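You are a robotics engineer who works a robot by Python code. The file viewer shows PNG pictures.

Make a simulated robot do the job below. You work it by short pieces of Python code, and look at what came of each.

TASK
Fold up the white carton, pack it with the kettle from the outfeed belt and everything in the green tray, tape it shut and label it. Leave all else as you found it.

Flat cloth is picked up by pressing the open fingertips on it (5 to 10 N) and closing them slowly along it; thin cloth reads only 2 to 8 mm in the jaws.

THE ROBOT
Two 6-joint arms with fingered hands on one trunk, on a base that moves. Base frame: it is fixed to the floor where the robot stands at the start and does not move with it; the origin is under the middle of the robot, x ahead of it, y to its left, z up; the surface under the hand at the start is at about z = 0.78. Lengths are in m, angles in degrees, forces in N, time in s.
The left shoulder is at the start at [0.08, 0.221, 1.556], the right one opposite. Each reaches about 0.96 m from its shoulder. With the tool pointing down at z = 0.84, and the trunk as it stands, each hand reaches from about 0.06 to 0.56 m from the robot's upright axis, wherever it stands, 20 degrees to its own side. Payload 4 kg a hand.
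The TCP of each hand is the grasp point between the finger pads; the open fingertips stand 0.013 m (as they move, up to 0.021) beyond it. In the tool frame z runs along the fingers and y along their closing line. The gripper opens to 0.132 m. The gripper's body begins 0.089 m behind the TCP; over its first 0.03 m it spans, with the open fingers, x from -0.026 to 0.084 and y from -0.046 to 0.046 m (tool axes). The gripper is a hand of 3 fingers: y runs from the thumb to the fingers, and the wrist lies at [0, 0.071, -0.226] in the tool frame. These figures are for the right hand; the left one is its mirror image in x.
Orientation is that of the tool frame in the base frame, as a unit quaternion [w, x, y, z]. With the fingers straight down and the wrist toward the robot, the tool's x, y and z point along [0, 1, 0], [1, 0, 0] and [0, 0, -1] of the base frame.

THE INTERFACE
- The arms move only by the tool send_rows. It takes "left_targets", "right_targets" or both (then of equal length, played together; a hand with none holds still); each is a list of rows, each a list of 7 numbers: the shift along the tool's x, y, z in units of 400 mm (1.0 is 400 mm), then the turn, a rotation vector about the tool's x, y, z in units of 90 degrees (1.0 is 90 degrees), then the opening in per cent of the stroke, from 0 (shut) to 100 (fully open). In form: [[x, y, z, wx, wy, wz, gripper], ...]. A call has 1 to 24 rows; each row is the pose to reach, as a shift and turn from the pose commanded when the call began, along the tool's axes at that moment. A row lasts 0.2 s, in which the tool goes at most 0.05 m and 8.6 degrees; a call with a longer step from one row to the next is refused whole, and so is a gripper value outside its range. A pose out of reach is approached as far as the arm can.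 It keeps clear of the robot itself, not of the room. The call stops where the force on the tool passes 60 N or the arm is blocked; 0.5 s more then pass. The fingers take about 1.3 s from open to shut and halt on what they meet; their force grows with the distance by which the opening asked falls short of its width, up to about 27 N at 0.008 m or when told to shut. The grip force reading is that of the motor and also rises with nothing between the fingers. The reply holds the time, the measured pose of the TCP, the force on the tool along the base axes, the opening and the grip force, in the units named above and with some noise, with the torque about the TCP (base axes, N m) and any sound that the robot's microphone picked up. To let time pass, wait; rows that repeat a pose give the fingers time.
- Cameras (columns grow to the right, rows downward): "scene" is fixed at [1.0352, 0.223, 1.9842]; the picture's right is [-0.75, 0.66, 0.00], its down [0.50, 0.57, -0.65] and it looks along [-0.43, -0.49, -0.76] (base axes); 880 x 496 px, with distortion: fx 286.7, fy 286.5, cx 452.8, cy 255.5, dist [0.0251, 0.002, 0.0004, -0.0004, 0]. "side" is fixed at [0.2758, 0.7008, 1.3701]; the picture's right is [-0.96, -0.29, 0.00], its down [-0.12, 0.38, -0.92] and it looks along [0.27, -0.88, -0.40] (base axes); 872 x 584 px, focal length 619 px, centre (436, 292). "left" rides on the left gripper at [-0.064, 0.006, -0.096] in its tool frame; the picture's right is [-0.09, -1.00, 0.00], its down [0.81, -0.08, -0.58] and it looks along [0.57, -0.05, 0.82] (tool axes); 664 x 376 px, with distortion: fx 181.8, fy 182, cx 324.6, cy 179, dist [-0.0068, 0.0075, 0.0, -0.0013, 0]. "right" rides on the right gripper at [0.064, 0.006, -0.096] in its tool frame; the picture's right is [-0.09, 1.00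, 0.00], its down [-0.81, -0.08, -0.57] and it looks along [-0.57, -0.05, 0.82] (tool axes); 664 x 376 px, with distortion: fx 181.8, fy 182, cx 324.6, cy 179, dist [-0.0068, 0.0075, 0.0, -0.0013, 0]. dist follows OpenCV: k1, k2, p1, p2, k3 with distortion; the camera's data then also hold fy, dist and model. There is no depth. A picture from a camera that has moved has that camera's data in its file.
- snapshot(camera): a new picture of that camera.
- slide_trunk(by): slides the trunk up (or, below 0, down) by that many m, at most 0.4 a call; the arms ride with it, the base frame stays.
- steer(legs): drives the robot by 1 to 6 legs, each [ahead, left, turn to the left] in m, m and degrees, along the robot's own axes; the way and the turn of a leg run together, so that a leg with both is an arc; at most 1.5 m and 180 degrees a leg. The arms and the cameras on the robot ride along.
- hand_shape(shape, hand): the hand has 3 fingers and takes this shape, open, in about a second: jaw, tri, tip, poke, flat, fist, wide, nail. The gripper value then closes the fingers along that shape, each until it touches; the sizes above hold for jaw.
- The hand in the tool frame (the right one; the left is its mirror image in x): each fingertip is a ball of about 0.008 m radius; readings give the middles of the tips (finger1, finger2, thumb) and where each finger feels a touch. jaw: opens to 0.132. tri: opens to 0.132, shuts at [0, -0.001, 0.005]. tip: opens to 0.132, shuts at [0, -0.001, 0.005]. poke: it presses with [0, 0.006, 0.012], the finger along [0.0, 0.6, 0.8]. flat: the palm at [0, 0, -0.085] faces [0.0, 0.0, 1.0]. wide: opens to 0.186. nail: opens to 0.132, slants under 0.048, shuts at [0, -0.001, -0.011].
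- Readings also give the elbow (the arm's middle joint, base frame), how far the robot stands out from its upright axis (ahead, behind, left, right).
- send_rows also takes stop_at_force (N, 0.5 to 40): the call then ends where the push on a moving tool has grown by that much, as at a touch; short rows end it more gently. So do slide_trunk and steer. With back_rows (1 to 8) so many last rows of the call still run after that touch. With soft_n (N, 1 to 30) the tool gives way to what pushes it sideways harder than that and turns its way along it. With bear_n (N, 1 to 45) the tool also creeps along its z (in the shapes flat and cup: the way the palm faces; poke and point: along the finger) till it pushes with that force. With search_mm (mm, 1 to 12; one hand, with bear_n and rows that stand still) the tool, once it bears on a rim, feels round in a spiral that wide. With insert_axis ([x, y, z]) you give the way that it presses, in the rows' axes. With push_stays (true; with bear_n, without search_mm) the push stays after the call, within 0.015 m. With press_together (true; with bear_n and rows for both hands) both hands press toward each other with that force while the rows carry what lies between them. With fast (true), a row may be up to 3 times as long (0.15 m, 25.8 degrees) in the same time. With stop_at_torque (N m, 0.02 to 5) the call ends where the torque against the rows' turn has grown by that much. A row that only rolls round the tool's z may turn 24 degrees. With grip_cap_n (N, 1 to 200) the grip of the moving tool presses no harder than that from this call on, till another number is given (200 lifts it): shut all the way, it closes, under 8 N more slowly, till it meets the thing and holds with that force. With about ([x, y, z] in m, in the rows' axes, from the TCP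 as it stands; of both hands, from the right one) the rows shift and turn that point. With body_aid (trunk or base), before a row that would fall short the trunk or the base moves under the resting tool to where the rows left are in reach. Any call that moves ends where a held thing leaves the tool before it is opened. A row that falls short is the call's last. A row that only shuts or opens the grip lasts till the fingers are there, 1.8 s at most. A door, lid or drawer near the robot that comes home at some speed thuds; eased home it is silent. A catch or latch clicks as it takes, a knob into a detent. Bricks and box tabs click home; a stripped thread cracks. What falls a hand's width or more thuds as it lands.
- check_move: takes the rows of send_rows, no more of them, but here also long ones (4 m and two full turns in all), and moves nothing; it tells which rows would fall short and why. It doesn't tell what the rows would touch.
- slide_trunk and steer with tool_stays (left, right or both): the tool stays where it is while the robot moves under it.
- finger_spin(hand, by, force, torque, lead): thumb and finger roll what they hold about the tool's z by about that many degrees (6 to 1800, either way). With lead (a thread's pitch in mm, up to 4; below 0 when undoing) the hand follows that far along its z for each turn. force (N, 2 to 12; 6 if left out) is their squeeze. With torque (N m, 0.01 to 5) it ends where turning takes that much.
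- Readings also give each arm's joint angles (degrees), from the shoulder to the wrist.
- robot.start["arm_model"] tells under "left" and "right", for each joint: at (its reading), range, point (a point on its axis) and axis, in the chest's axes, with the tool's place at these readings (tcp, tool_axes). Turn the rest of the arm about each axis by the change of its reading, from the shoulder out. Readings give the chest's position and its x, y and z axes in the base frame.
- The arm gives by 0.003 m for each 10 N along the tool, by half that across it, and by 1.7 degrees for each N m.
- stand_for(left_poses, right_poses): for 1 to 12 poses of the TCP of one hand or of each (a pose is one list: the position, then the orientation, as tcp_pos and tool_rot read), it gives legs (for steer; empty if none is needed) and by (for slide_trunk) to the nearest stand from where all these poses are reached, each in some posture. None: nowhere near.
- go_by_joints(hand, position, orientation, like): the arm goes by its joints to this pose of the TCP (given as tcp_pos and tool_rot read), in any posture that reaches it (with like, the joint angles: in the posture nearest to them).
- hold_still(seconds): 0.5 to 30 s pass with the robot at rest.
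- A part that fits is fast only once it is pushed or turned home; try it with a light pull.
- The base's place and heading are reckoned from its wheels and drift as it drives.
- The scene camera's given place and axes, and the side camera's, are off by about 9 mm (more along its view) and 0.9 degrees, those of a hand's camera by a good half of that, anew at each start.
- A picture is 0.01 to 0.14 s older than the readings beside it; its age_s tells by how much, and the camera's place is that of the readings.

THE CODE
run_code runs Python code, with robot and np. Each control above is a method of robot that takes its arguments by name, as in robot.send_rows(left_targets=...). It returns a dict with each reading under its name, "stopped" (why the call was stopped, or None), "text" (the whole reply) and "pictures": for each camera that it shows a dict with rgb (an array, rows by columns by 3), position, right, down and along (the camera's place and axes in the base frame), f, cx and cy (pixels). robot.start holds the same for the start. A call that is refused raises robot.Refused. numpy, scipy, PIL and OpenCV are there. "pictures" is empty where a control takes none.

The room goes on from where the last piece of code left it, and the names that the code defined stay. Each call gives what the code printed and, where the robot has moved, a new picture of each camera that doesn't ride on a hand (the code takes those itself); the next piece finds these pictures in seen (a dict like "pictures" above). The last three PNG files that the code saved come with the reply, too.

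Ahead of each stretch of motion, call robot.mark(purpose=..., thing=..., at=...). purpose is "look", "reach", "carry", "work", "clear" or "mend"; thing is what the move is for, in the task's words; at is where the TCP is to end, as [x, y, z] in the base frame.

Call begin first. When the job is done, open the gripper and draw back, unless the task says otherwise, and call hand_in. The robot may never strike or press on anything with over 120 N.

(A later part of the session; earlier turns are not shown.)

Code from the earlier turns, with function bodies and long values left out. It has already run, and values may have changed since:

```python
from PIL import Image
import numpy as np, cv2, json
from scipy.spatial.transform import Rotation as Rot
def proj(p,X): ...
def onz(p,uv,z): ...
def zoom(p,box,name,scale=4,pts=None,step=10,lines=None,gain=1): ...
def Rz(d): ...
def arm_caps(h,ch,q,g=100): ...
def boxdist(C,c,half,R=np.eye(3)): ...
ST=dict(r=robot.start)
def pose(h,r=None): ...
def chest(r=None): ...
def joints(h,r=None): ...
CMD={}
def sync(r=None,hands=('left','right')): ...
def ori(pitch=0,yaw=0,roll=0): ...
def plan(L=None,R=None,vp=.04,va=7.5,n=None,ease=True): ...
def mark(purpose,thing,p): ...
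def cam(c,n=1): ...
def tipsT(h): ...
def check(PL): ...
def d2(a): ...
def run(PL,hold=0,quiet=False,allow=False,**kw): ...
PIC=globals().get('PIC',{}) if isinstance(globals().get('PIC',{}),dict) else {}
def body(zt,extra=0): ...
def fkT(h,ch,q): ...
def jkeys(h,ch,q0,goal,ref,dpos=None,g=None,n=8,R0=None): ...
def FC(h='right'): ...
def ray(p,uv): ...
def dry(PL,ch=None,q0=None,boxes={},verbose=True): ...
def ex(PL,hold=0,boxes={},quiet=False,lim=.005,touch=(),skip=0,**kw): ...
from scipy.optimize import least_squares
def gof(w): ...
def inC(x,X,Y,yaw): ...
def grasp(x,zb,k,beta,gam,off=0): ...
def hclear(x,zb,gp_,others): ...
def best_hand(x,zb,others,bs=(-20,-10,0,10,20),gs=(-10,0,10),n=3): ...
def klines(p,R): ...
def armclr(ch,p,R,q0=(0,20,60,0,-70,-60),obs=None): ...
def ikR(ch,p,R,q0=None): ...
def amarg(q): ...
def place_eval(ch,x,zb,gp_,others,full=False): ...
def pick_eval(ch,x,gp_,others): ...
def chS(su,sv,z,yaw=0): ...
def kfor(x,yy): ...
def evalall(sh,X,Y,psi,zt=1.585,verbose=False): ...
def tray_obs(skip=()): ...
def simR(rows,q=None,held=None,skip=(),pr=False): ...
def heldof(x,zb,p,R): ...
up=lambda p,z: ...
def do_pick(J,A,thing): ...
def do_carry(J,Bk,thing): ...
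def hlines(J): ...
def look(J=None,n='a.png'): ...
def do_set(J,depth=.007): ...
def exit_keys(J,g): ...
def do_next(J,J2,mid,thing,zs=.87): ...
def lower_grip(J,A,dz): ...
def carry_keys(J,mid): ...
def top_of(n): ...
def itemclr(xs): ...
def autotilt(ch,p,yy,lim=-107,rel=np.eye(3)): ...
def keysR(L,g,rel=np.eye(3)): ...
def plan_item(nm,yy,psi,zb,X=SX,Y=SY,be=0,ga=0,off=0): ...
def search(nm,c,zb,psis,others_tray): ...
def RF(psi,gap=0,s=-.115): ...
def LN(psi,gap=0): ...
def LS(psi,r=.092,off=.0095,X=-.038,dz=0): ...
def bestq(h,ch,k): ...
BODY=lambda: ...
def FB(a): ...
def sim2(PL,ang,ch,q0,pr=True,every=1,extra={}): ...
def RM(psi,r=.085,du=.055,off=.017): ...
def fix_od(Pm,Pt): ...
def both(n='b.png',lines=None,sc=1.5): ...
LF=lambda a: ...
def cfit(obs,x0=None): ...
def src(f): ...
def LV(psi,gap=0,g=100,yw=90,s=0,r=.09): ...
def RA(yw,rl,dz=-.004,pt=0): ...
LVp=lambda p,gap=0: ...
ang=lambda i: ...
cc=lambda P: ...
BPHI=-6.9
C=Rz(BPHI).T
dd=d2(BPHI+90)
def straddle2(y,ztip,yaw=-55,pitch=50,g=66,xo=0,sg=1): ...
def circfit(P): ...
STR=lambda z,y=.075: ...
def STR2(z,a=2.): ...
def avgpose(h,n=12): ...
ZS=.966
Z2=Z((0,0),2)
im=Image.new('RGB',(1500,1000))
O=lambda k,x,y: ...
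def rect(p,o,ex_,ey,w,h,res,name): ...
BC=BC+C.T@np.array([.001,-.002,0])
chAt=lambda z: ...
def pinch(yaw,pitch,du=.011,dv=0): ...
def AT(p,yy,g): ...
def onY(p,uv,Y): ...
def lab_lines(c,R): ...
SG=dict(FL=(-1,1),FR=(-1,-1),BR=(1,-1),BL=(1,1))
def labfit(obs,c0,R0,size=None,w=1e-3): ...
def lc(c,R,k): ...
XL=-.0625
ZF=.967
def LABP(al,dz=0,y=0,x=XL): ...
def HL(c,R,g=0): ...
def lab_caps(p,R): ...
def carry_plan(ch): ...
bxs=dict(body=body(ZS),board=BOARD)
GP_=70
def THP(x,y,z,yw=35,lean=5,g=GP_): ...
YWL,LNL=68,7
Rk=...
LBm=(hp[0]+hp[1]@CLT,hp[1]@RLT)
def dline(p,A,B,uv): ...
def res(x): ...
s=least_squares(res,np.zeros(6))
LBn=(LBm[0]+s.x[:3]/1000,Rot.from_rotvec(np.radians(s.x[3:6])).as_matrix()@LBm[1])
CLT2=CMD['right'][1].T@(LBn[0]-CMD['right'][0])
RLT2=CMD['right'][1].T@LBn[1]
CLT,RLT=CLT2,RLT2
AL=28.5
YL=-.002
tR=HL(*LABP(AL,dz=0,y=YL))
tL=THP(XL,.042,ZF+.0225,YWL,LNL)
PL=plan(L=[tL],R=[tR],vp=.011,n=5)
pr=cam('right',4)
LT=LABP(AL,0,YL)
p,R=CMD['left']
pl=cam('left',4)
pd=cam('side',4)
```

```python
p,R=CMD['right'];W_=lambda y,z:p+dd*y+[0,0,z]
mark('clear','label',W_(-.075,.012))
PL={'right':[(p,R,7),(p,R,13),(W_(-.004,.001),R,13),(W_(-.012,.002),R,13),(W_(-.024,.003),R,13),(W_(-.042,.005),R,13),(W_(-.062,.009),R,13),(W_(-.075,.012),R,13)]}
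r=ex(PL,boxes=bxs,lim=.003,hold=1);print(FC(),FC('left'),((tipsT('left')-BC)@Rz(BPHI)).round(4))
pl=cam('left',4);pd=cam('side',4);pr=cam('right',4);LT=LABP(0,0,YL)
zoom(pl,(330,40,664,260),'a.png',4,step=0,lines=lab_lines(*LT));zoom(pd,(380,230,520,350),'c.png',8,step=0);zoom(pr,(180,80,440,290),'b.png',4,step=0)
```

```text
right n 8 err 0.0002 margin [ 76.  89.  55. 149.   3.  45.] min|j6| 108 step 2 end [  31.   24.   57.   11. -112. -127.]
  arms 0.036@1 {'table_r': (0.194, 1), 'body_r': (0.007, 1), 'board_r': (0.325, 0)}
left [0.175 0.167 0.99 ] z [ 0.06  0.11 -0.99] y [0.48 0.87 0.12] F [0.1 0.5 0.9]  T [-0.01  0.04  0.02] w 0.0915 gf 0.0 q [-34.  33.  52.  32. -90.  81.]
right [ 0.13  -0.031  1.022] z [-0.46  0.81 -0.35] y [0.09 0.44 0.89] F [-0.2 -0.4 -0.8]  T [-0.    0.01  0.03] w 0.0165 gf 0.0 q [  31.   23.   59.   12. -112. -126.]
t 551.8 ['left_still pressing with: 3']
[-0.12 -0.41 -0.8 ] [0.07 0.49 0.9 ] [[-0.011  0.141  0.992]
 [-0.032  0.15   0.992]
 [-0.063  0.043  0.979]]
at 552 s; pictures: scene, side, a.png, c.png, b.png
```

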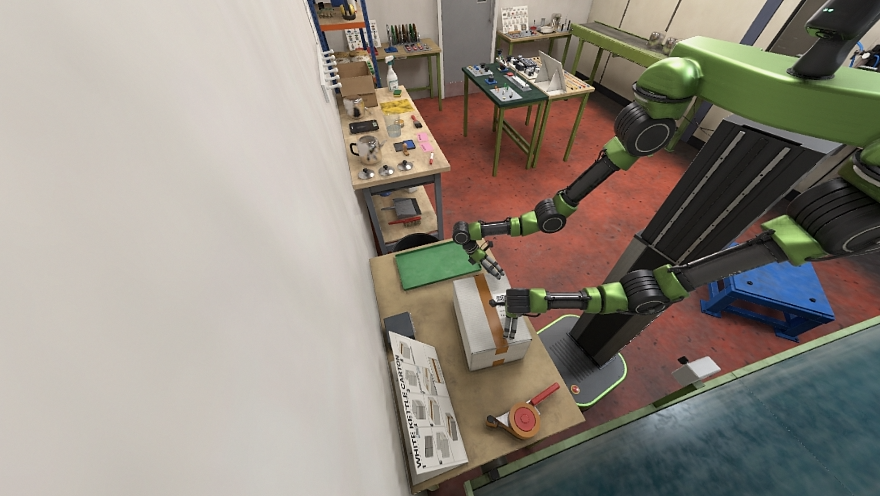

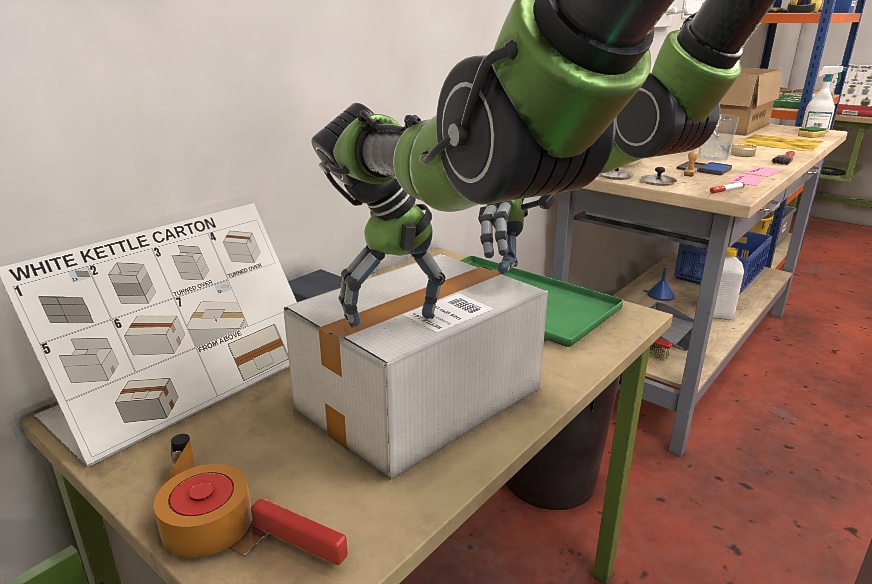

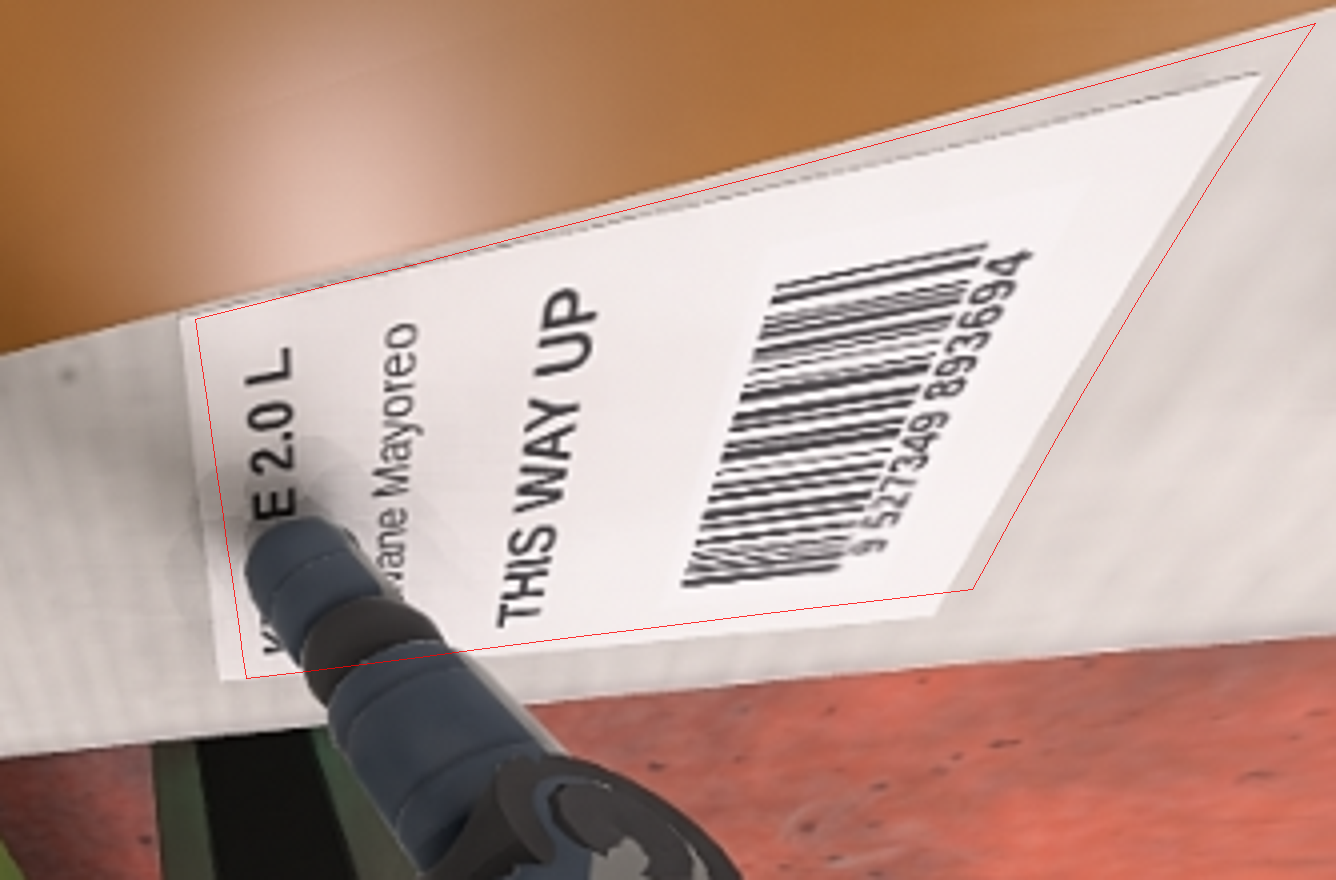

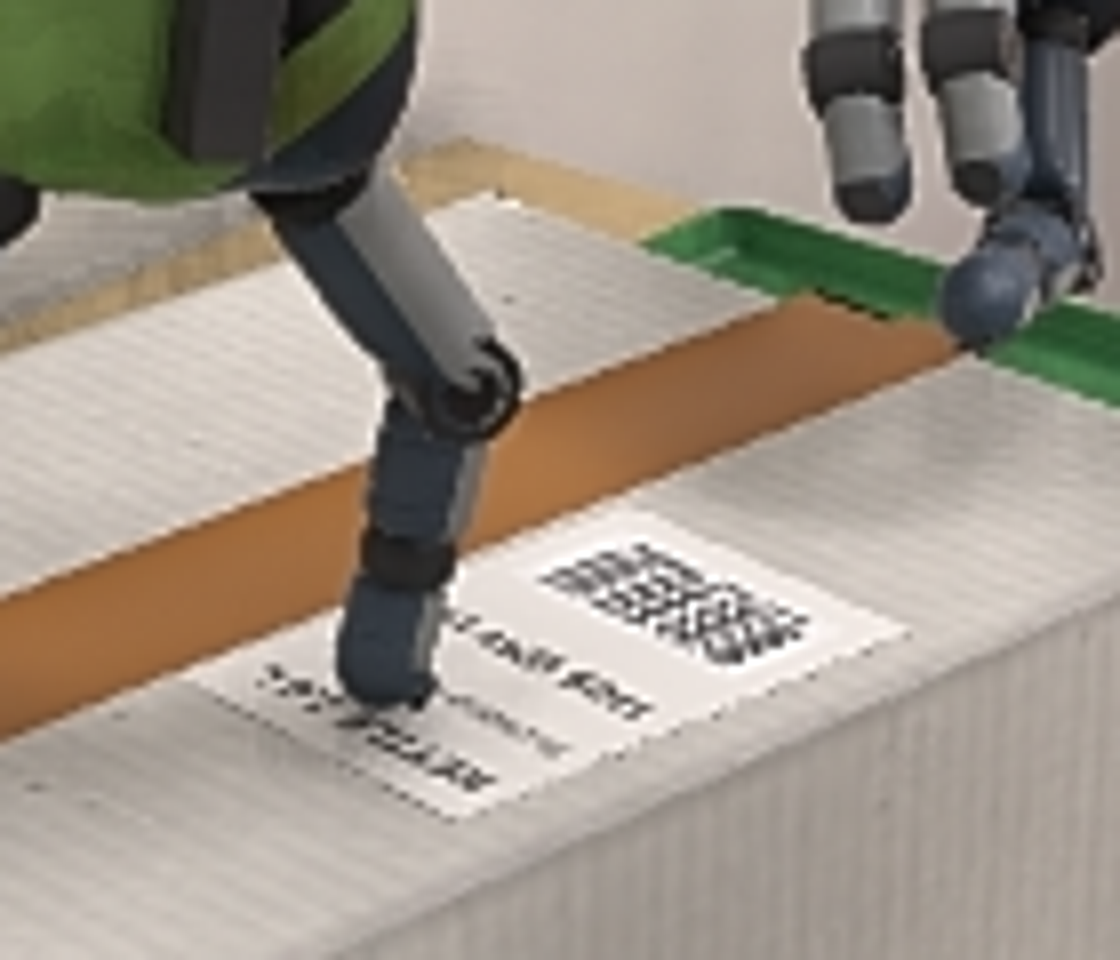

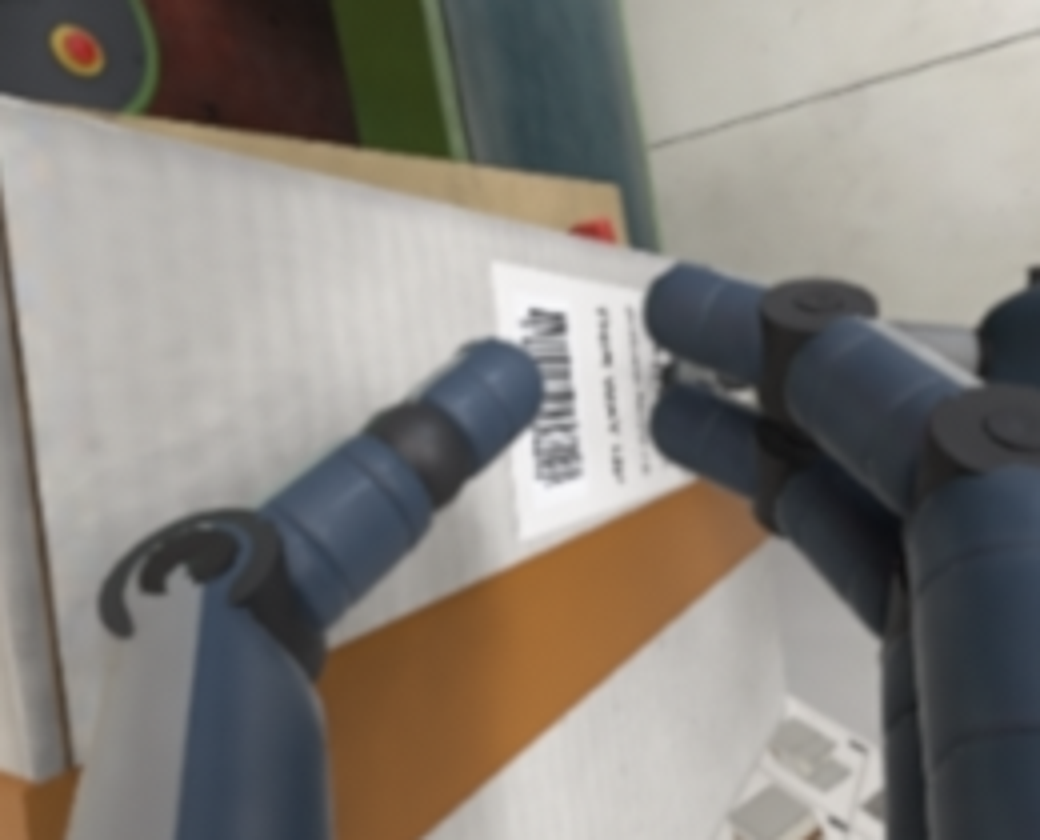

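```python
ch=chest();REST_R=(np.array([.10,-.30,1.16]),ori(35,45),100)
Rk=jkeys('right',ch,joints('right'),REST_R[:2],[45,5,95,30,-80,-50],dpos=[(.3,(0,0,.01))],n=5,g=(13,100))
mark('clear','label',REST_R[0])
r=ex(plan(R=Rk,vp=.04,va=7),boxes=bxs,quiet=True,lim=.008);print(pose('right')[0],np.degrees(joints('right')).round(0),FC('left'),r['text'].split('\n')[-2:])
sync(hands=('left',));p,R=CMD['left'];PIC['stk0']=cam('side',4)
mark('work','label',p-dd*.088)
r=run({'left':[(p,R,GP_)]*4},bear_n=9);print(FC('left'),((tipsT('left')-BC)@Rz(BPHI)).round(4))
p,R=CMD['left']
r=run({'left':[(p-dd*y,R,GP_) for y in(.002,.006,.010)]},bear_n=8);print(FC('left'),((tipsT('left')-BC)@Rz(BPHI)).round(4))
pl=cam('left',4);pd=cam('side',4)
zoom(pl,(330,40,664,260),'a.png',4,step=0,lines=lab_lines(*LT))
im=Image.new('RGB',(1680,720));im.paste(zoom(PIC['stk0'],(380,230,520,350),None,6,step=0,lines=lab_lines(*LT)),(0,0));im.paste(zoom(pd,(380,230,520,350),None,6,step=0,lines=lab_lines(*LT)),(840,0));im.save('c.png')
```

```text
Traceback (most recent call last):
  File "code289", line 2, in <module>
    Rk=jkeys('right',ch,joints('right'),REST_R[:2],[45,5,95,30,-80,-50],dpos=[(.3,(0,0,.01))],n=5,g=(13,100))
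  File "code83", line 10, in jkeys
    q1=near_q(h,ch,goal[0],goal[1],ref);K=[]
  File "code83", line 7, in near_q
    return min(S,key=lambda q:np.abs(q-np.radians(ref)).sum())
ValueError: min() iterable argument is empty
at 552 s; pictures: none, as the robot has not moved
```

```python
for q in([48,12,88,12,-95,-95],[50,8,95,12,-85,-85],[45,10,95,10,-90,-100],[52,15,85,12,-100,-105]):
    p,R=fkT('right',ch,np.radians(q));print(q,p.round(3),R[:,2].round(2),round(boxdist(arm_caps('right',ch,np.radians(q),100),*body(ZS)),3))
for q in([-5,15,90,30,-90,70],[0,12,95,30,-85,70],[-10,15,95,30,-95,75]):
    p,R=fkT('left',ch,np.radians(q));print(q,p.round(3),R[:,2].round(2),round(boxdist(arm_caps('left',ch,np.radians(q),100),*body(ZS)),3))
```

```text
[48, 12, 88, 12, -95, -95] [ 0.206 -0.18   1.051] [ 0.45  0.65 -0.62] 0.116
[50, 8, 95, 12, -85, -85] [ 0.228 -0.218  1.075] [ 0.68  0.46 -0.56] 0.156
[45, 10, 95, 10, -90, -100] [ 0.221 -0.17   1.075] [ 0.46  0.61 -0.65] 0.121
[52, 15, 85, 12, -100, -105] [ 0.178 -0.204  1.057] [ 0.34  0.71 -0.62] 0.144
[-5, 15, 90, 30, -90, 70] [0.219 0.451 1.068] [ 0.44  0.2  -0.88] 0.157
[0, 12, 95, 30, -85, 70] [0.217 0.503 1.085] [ 0.51  0.27 -0.82] 0.212
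[-10, 15, 95, 30, -95, 75] [0.208 0.403 1.095] [ 0.42  0.17 -0.89] 0.134
at 552 s; pictures: none, as the robot has not moved
```

```python
qRR=[52,10,98,12,-95,-98];REST_R=fkT('right',ch,np.radians(qRR));print(REST_R[0])
Rk=jkeys('right',ch,joints('right'),REST_R,qRR,dpos=[(.3,(0,0,.012))],n=5,g=(13,100))
mark('clear','label',REST_R[0])
r=ex(plan(R=Rk,vp=.035,va=7),boxes=bxs,quiet=True,lim=.008);print(pose('right')[0],np.degrees(joints('right')).round(0),FC('left'),r['text'].split('\n')[-2:])
sync(hands=('left',));p,R=CMD['left'];PIC['stk0']=cam('side',4)
mark('work','label',p-dd*.088)
r=run({'left':[(p,R,GP_)]*4},bear_n=9);print(FC('left'),((tipsT('left')-BC)@Rz(BPHI)).round(4))
p,R=CMD['left']
r=run({'left':[(p-dd*y,R,GP_) for y in(.002,.006,.010)]},bear_n=8);print(FC('left'),((tipsT('left')-BC)@Rz(BPHI)).round(4))
pl=cam('left',4);pd=cam('side',4)
zoom(pl,(330,40,664,260),'a.png',4,step=0,lines=lab_lines(*LT))
im=Image.new('RGB',(1680,720));im.paste(zoom(PIC['stk0'],(380,230,520,350),None,6,step=0,lines=lab_lines(*LT)),(0,0));im.paste(zoom(pd,(380,230,520,350),None,6,step=0,lines=lab_lines(*LT)),(840,0));im.save('c.png')
```

```text
[ 0.195 -0.214  1.097]
[ 0.195 -0.215  1.096] [ 53.  10.  98.  12. -95. -98.] [-0.38  0.7   3.5 ] ['chest position: [0.0554, 0.1951, 1.5842]', 'chest axes: [[0.9871, -0.1603, -0.002], [0.1603, 0.9871, 0.0015], [0.0017, -0.0018, 1.0]]']
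left [0.174 0.166 0.984] z [ 0.05  0.1  -0.99] y [0.48 0.87 0.11] F [-0.3  1.2  8.8] Fm [-0.42  0.06  5.63] T [-0.42  0.27 -0.05] w 0.0916 gf 0.1 q [-33.  34.  49.  33. -89.  80.]
right [ 0.194 -0.214  1.096] z [ 0.53  0.58 -0.62] y [0.16 0.65 0.74] F [ 0.4 -0.2 -0.1] Fm [ 0.19  0.12 -0.1 ] T [-0.01 -0.01  0.  ] w 0.1316 gf 0.0 q [ 52.  10.  99.  12. -95. -98.]
t 555.7 ['left_touch: [-, -, [0.0005, -0.0611, 0.0134]]']
[-0.43  0.01  5.63] [[-0.011  0.14   0.985]
 [-0.033  0.15   0.985]
 [-0.064  0.043  0.974]]
left [0.174 0.158 0.984] z [ 0.05  0.1  -0.99] y [0.48 0.87 0.11] F [0.1 3.  8.6]  T [-0.38  0.25 -0.07] w 0.0907 gf 0.0 q [-34.  35.  48.  33. -88.  80.]
right [ 0.194 -0.214  1.096] z [ 0.53  0.58 -0.62] y [0.16 0.65 0.74] F [-0.5  0.   0. ]  T [-0.03 -0.02 -0.01] w 0.1316 gf 0.1 q [ 53.  10.  99.  12. -95. -98.]
t 556.9 ['left_touch: [-, -, [-0.0002, -0.0574, 0.0137]]']
[-0.28  3.03  8.6 ] [[-0.01   0.132  0.984]
 [-0.031  0.142  0.985]
 [-0.062  0.038  0.974]]
at 557 s; pictures: scene, side, a.png, c.png
```

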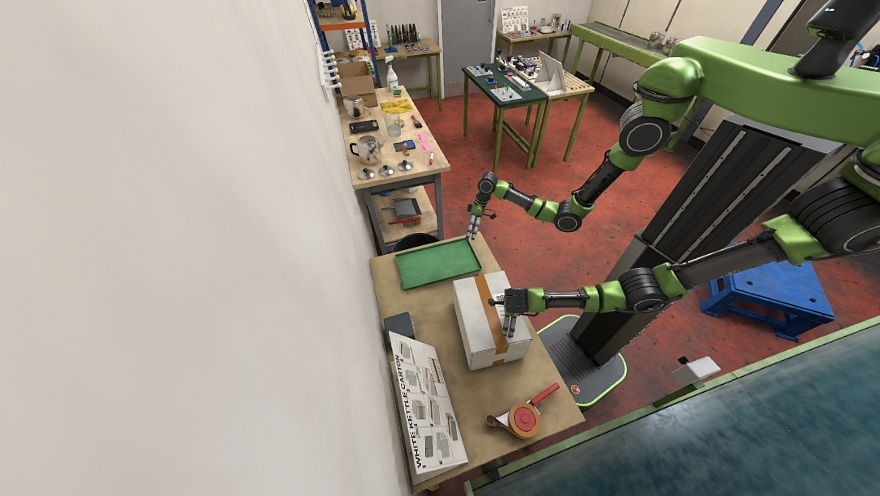

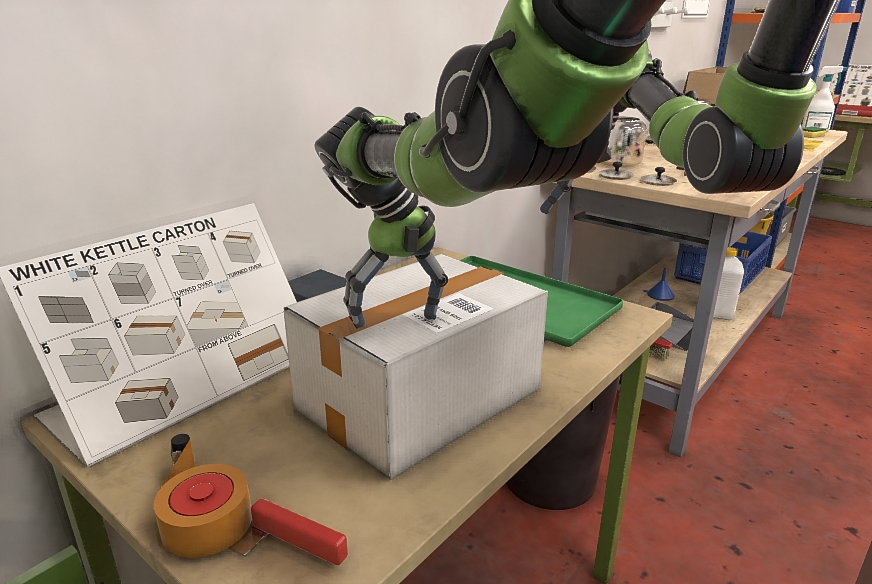

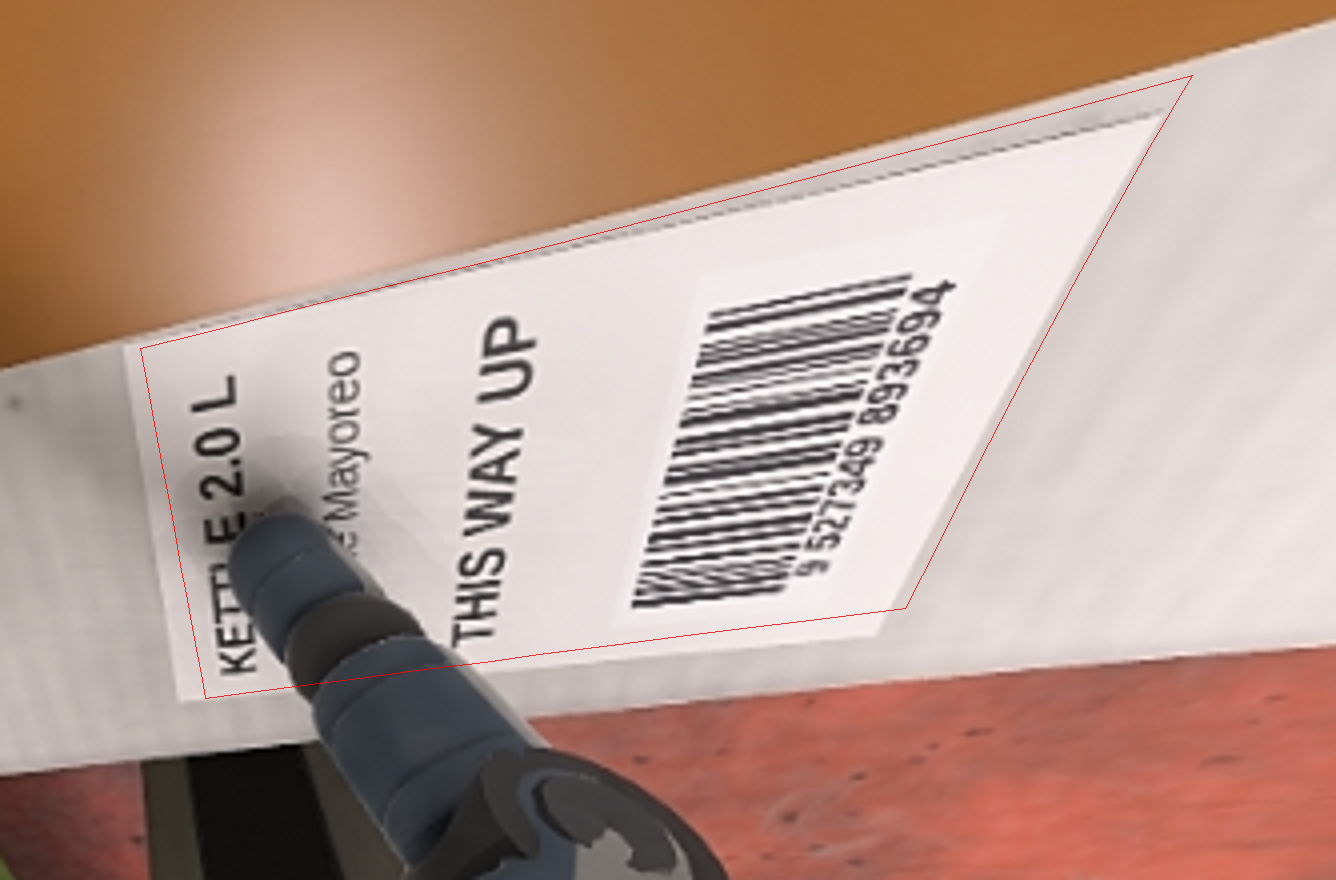

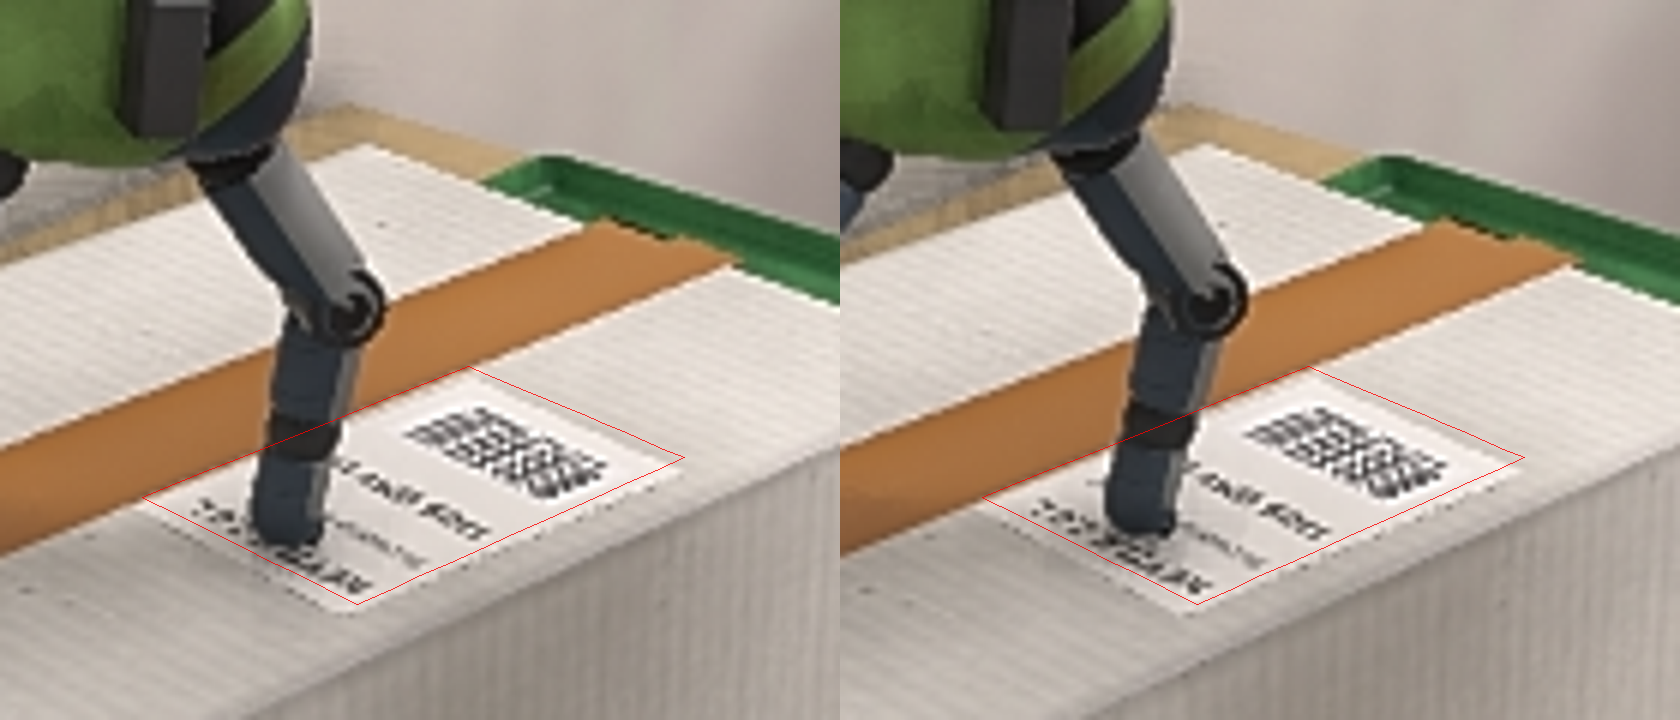

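```python
def thumb(): return cc(tipsT('left')[2])
def stroke(pts,n=7,vp=.014):
    p,R=CMD['left'];t=thumb();K=[(p+C.T@np.array([x-t[0],y-t[1],0]),R,GP_) for x,y in pts]
    PL=plan(L=K,vp=vp);assert len(PL['left'])<=24;dry(PL,verbose=False);assert ST['ok'] and ST['clr']['arms'].min()>.03
    r=run(PL,bear_n=n,quiet=True);print(len(PL['left']),r['stopped'],thumb(),FC('left'),r.get('left_touch'),[l for l in r['text'].split('\n') if 'heard' in l]);return r
mark('work','label',CMD['left'][0]-dd*.083)
r=stroke([(-.065,-.046),(-.089,-.046),(-.089,-.036)])
pl=cam('left',4);pd=cam('side',4)
zoom(pl,(130,40,564,260),'a.png',3,step=0,lines=lab_lines(*LT))
im=Image.new('RGB',(1680,720));im.paste(zoom(PIC['stk0'],(380,230,520,350),None,6,step=0,lines=lab_lines(*LT)),(0,0));im.paste(zoom(pd,(380,230,520,350),None,6,step=0,lines=lab_lines(*LT)),(840,0));im.save('c.png')
```

```text
10 None [-0.092 -0.047  0.975] [ 0.05 -2.82  6.4 ] [None, None, [0.0012, -0.067, 0.0106]] []
at 559 s; pictures: scene, side, a.png, c.png
```

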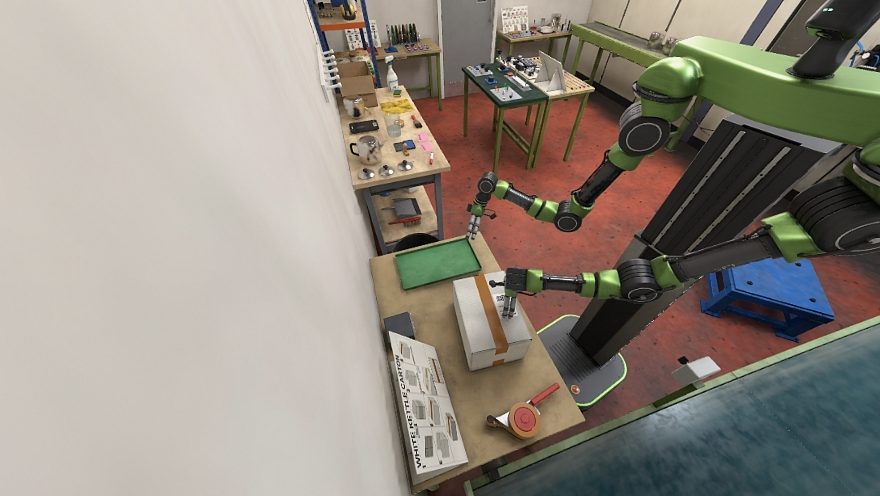

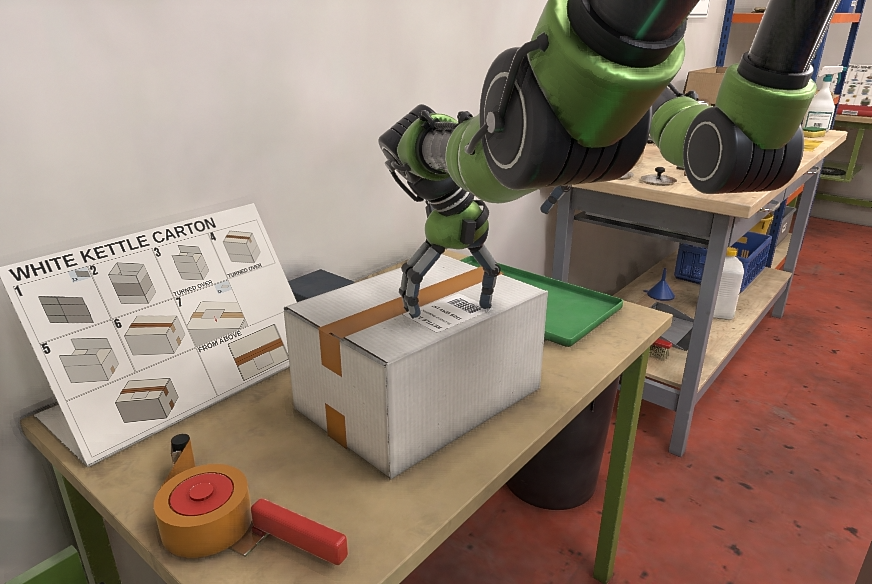

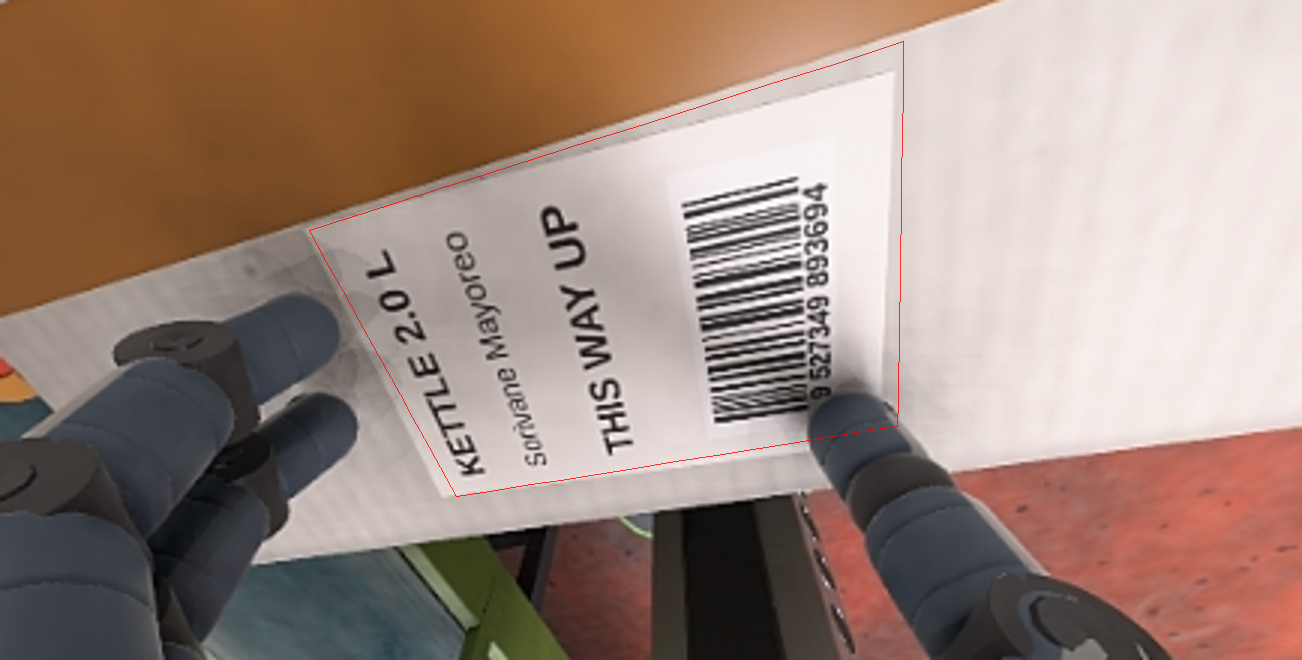

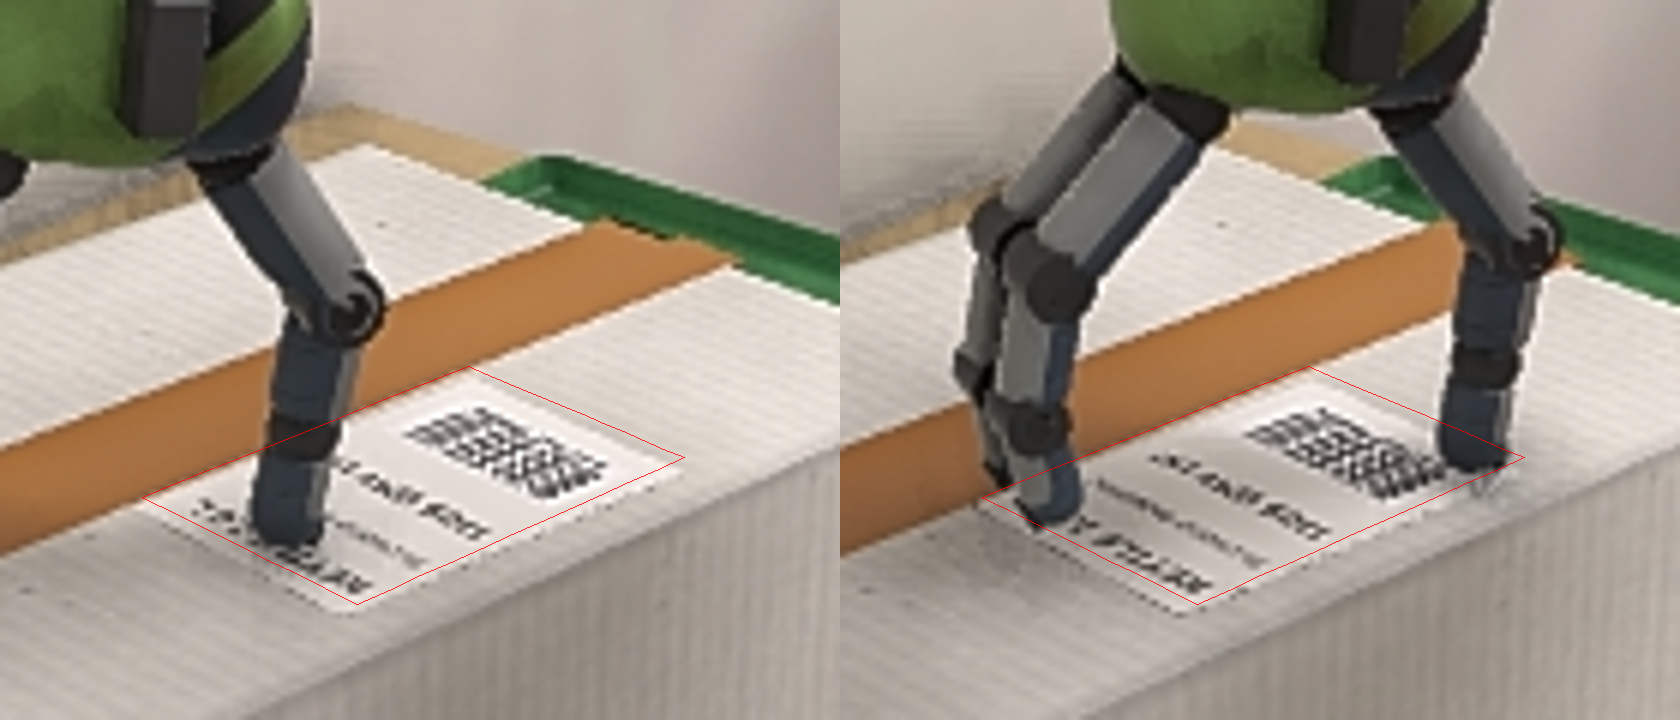

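```python
mark('work','label',CMD['left'][0]+C.T@np.array([.05,0,0]))
r=stroke([(-.090,.040),(-.037,.040),(-.040,-.052)],vp=.016)
pl=cam('left',4);pd=cam('side',4)
zoom(pl,(130,40,564,300),'a.png',3,step=0,lines=lab_lines(*LT))
im=Image.new('RGB',(1680,720));im.paste(zoom(PIC['stk0'],(380,230,520,350),None,6,step=0,lines=lab_lines(*LT)),(0,0));im.paste(zoom(pd,(380,230,520,350),None,6,step=0,lines=lab_lines(*LT)),(840,0));im.save('c.png')
```

```text
Traceback (most recent call last):
  File "code293", line 2, in <module>
    r=stroke([(-.090,.040),(-.037,.040),(-.040,-.052)],vp=.016)
  File "code292", line 4, in stroke
    PL=plan(L=K,vp=vp);assert len(PL['left'])<=24;dry(PL,verbose=False);assert ST['ok'] and ST['clr']['arms'].min()>.03
                                                                               ^^^^^^^^^^^^^^^^^^^^^^^^^^^^^^^^^^^^^^^^
AssertionError
at 559 s; pictures: none, as the robot has not moved
```

```python
p,R=CMD['left'];t=thumb();tw=tipsT('left')[2]
for dl in(0,8):
    Q=Rot.from_rotvec(np.radians(dl)*np.cross([0,0,-1],d2(BPHI-20))).as_matrix()
    K=[(p+C.T@np.array([-.090-t[0],.040-t[1],0]),R,GP_)]+[(tw+C.T@np.array([x-t[0],y-t[1],0])+Q@(p-tw),Q@R,GP_) for x,y in[(-.037,.040),(-.040,-.052)]]
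    PL=plan(L=K,vp=.016);dry(PL);print(np.degrees(ST['Q']['left'][:,2]).round(0),check(PL)[:200],[cc(K[-1][0]+K[-1][1]@np.array([x,.0545,.005])) for x in(-.012,.012)])
```

```text
left n 17 err 0.0087 margin [ 66.  68.   5. 128.  25.  86.] min|j6| 69 step 10 end [-41.  56.   9.  36. -69.  75.]
  arms 0.173@16 {'table_l': (0.186, 5)}
[48. 50. 52. 53. 55. 56. 55. 49. 42. 33. 30. 27. 22. 12.  7.  8.  9.] left hand would fall short: row 15, 16, 17 (row 15: the arm is stretched; short by 0.012 m and 0.0 degrees; the last pose is in reach with the trunk moved by -0.15 m; with body_aid the robot looks for [array([0.015, 0.05 , 0.985]), array([-0.007,  0.059,  0.985])]
left n 16 err 0.0001 margin [ 66.  84.  36. 129.  24.  86.] min|j6| 74 step 3 end [-41.  40.  38.  35. -74.  78.]
  arms 0.179@15 {'table_l': (0.186, 5)}
[48. 50. 52. 54. 55. 57. 55. 53. 51. 49. 48. 46. 44. 41. 39. 38.] every row is in reach
left fingertips at the last pose, as now bent (base frame): [[0.587, -0.082, 0.985], [0.572, -0.064, 0.981], [0.492, -0.147, 0.97]] [array([0.013, 0.05 , 0.988]), array([-0.009,  0.059,  0.984])]
at 559 s; pictures: scene, side
```

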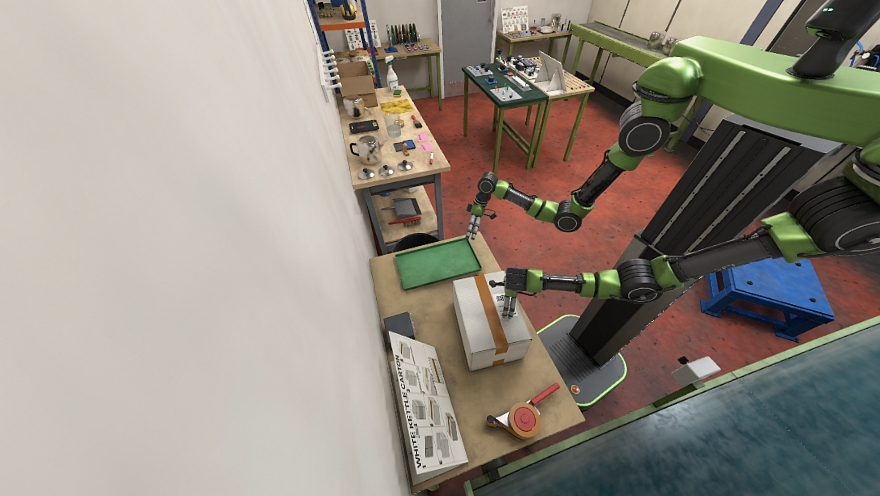

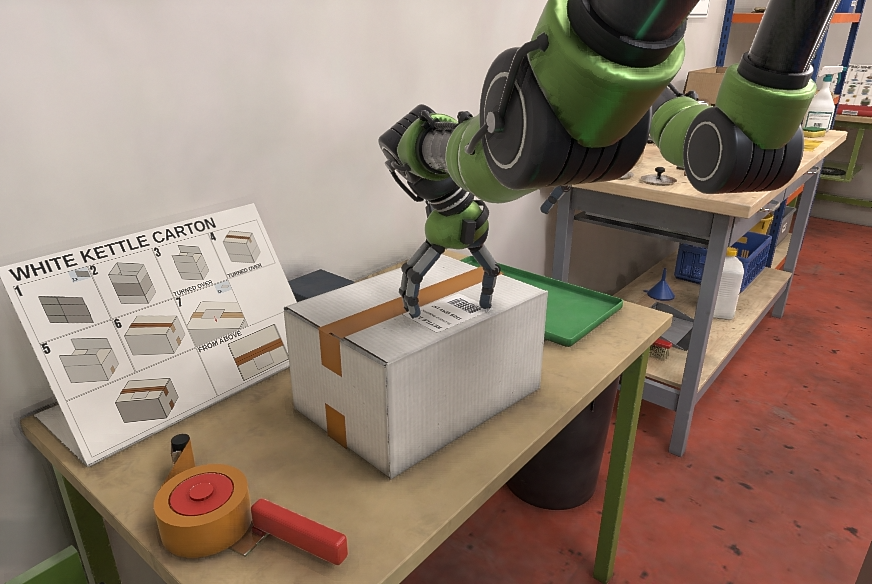

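```python
mark('work','label',K[-1][0])
r=run(PL,bear_n=7);print(thumb(),FC('left'))
pl=cam('left',4);pd=cam('side',4)
zoom(pl,(130,40,564,300),'a.png',3,step=0,lines=lab_lines(*LT))
im=Image.new('RGB',(1680,720));im.paste(zoom(PIC['stk0'],(380,230,520,350),None,6,step=0,lines=lab_lines(*LT)),(0,0));im.paste(zoom(pd,(380,230,520,350),None,6,step=0,lines=lab_lines(*LT)),(840,0));im.save('c.png')
```

```text
left [0.19  0.076 0.985] z [ 0.18  0.03 -0.98] y [0.47 0.88 0.11] F [ 1.5  3.5 11.2]  T [-0.45  0.33 -0.04] w 0.0944 gf 0.1 q [-41.  40.  40.  35. -75.  78.]
right [ 0.194 -0.214  1.096] z [ 0.53  0.58 -0.62] y [0.16 0.65 0.74] F [-0.2  0.   0.3]  T [-0.02 -0.03 -0.01] w 0.1316 gf 0.1 q [ 52.  10.  99.  12. -95. -98.]
t 563.3 ['left_touch: [-, -, [0.0041, -0.0613, 0.0138]]']
[-0.036 -0.045  0.974] [ 1.09  3.66 11.2 ]
at 563 s; pictures: scene, side, a.png, c.png
```

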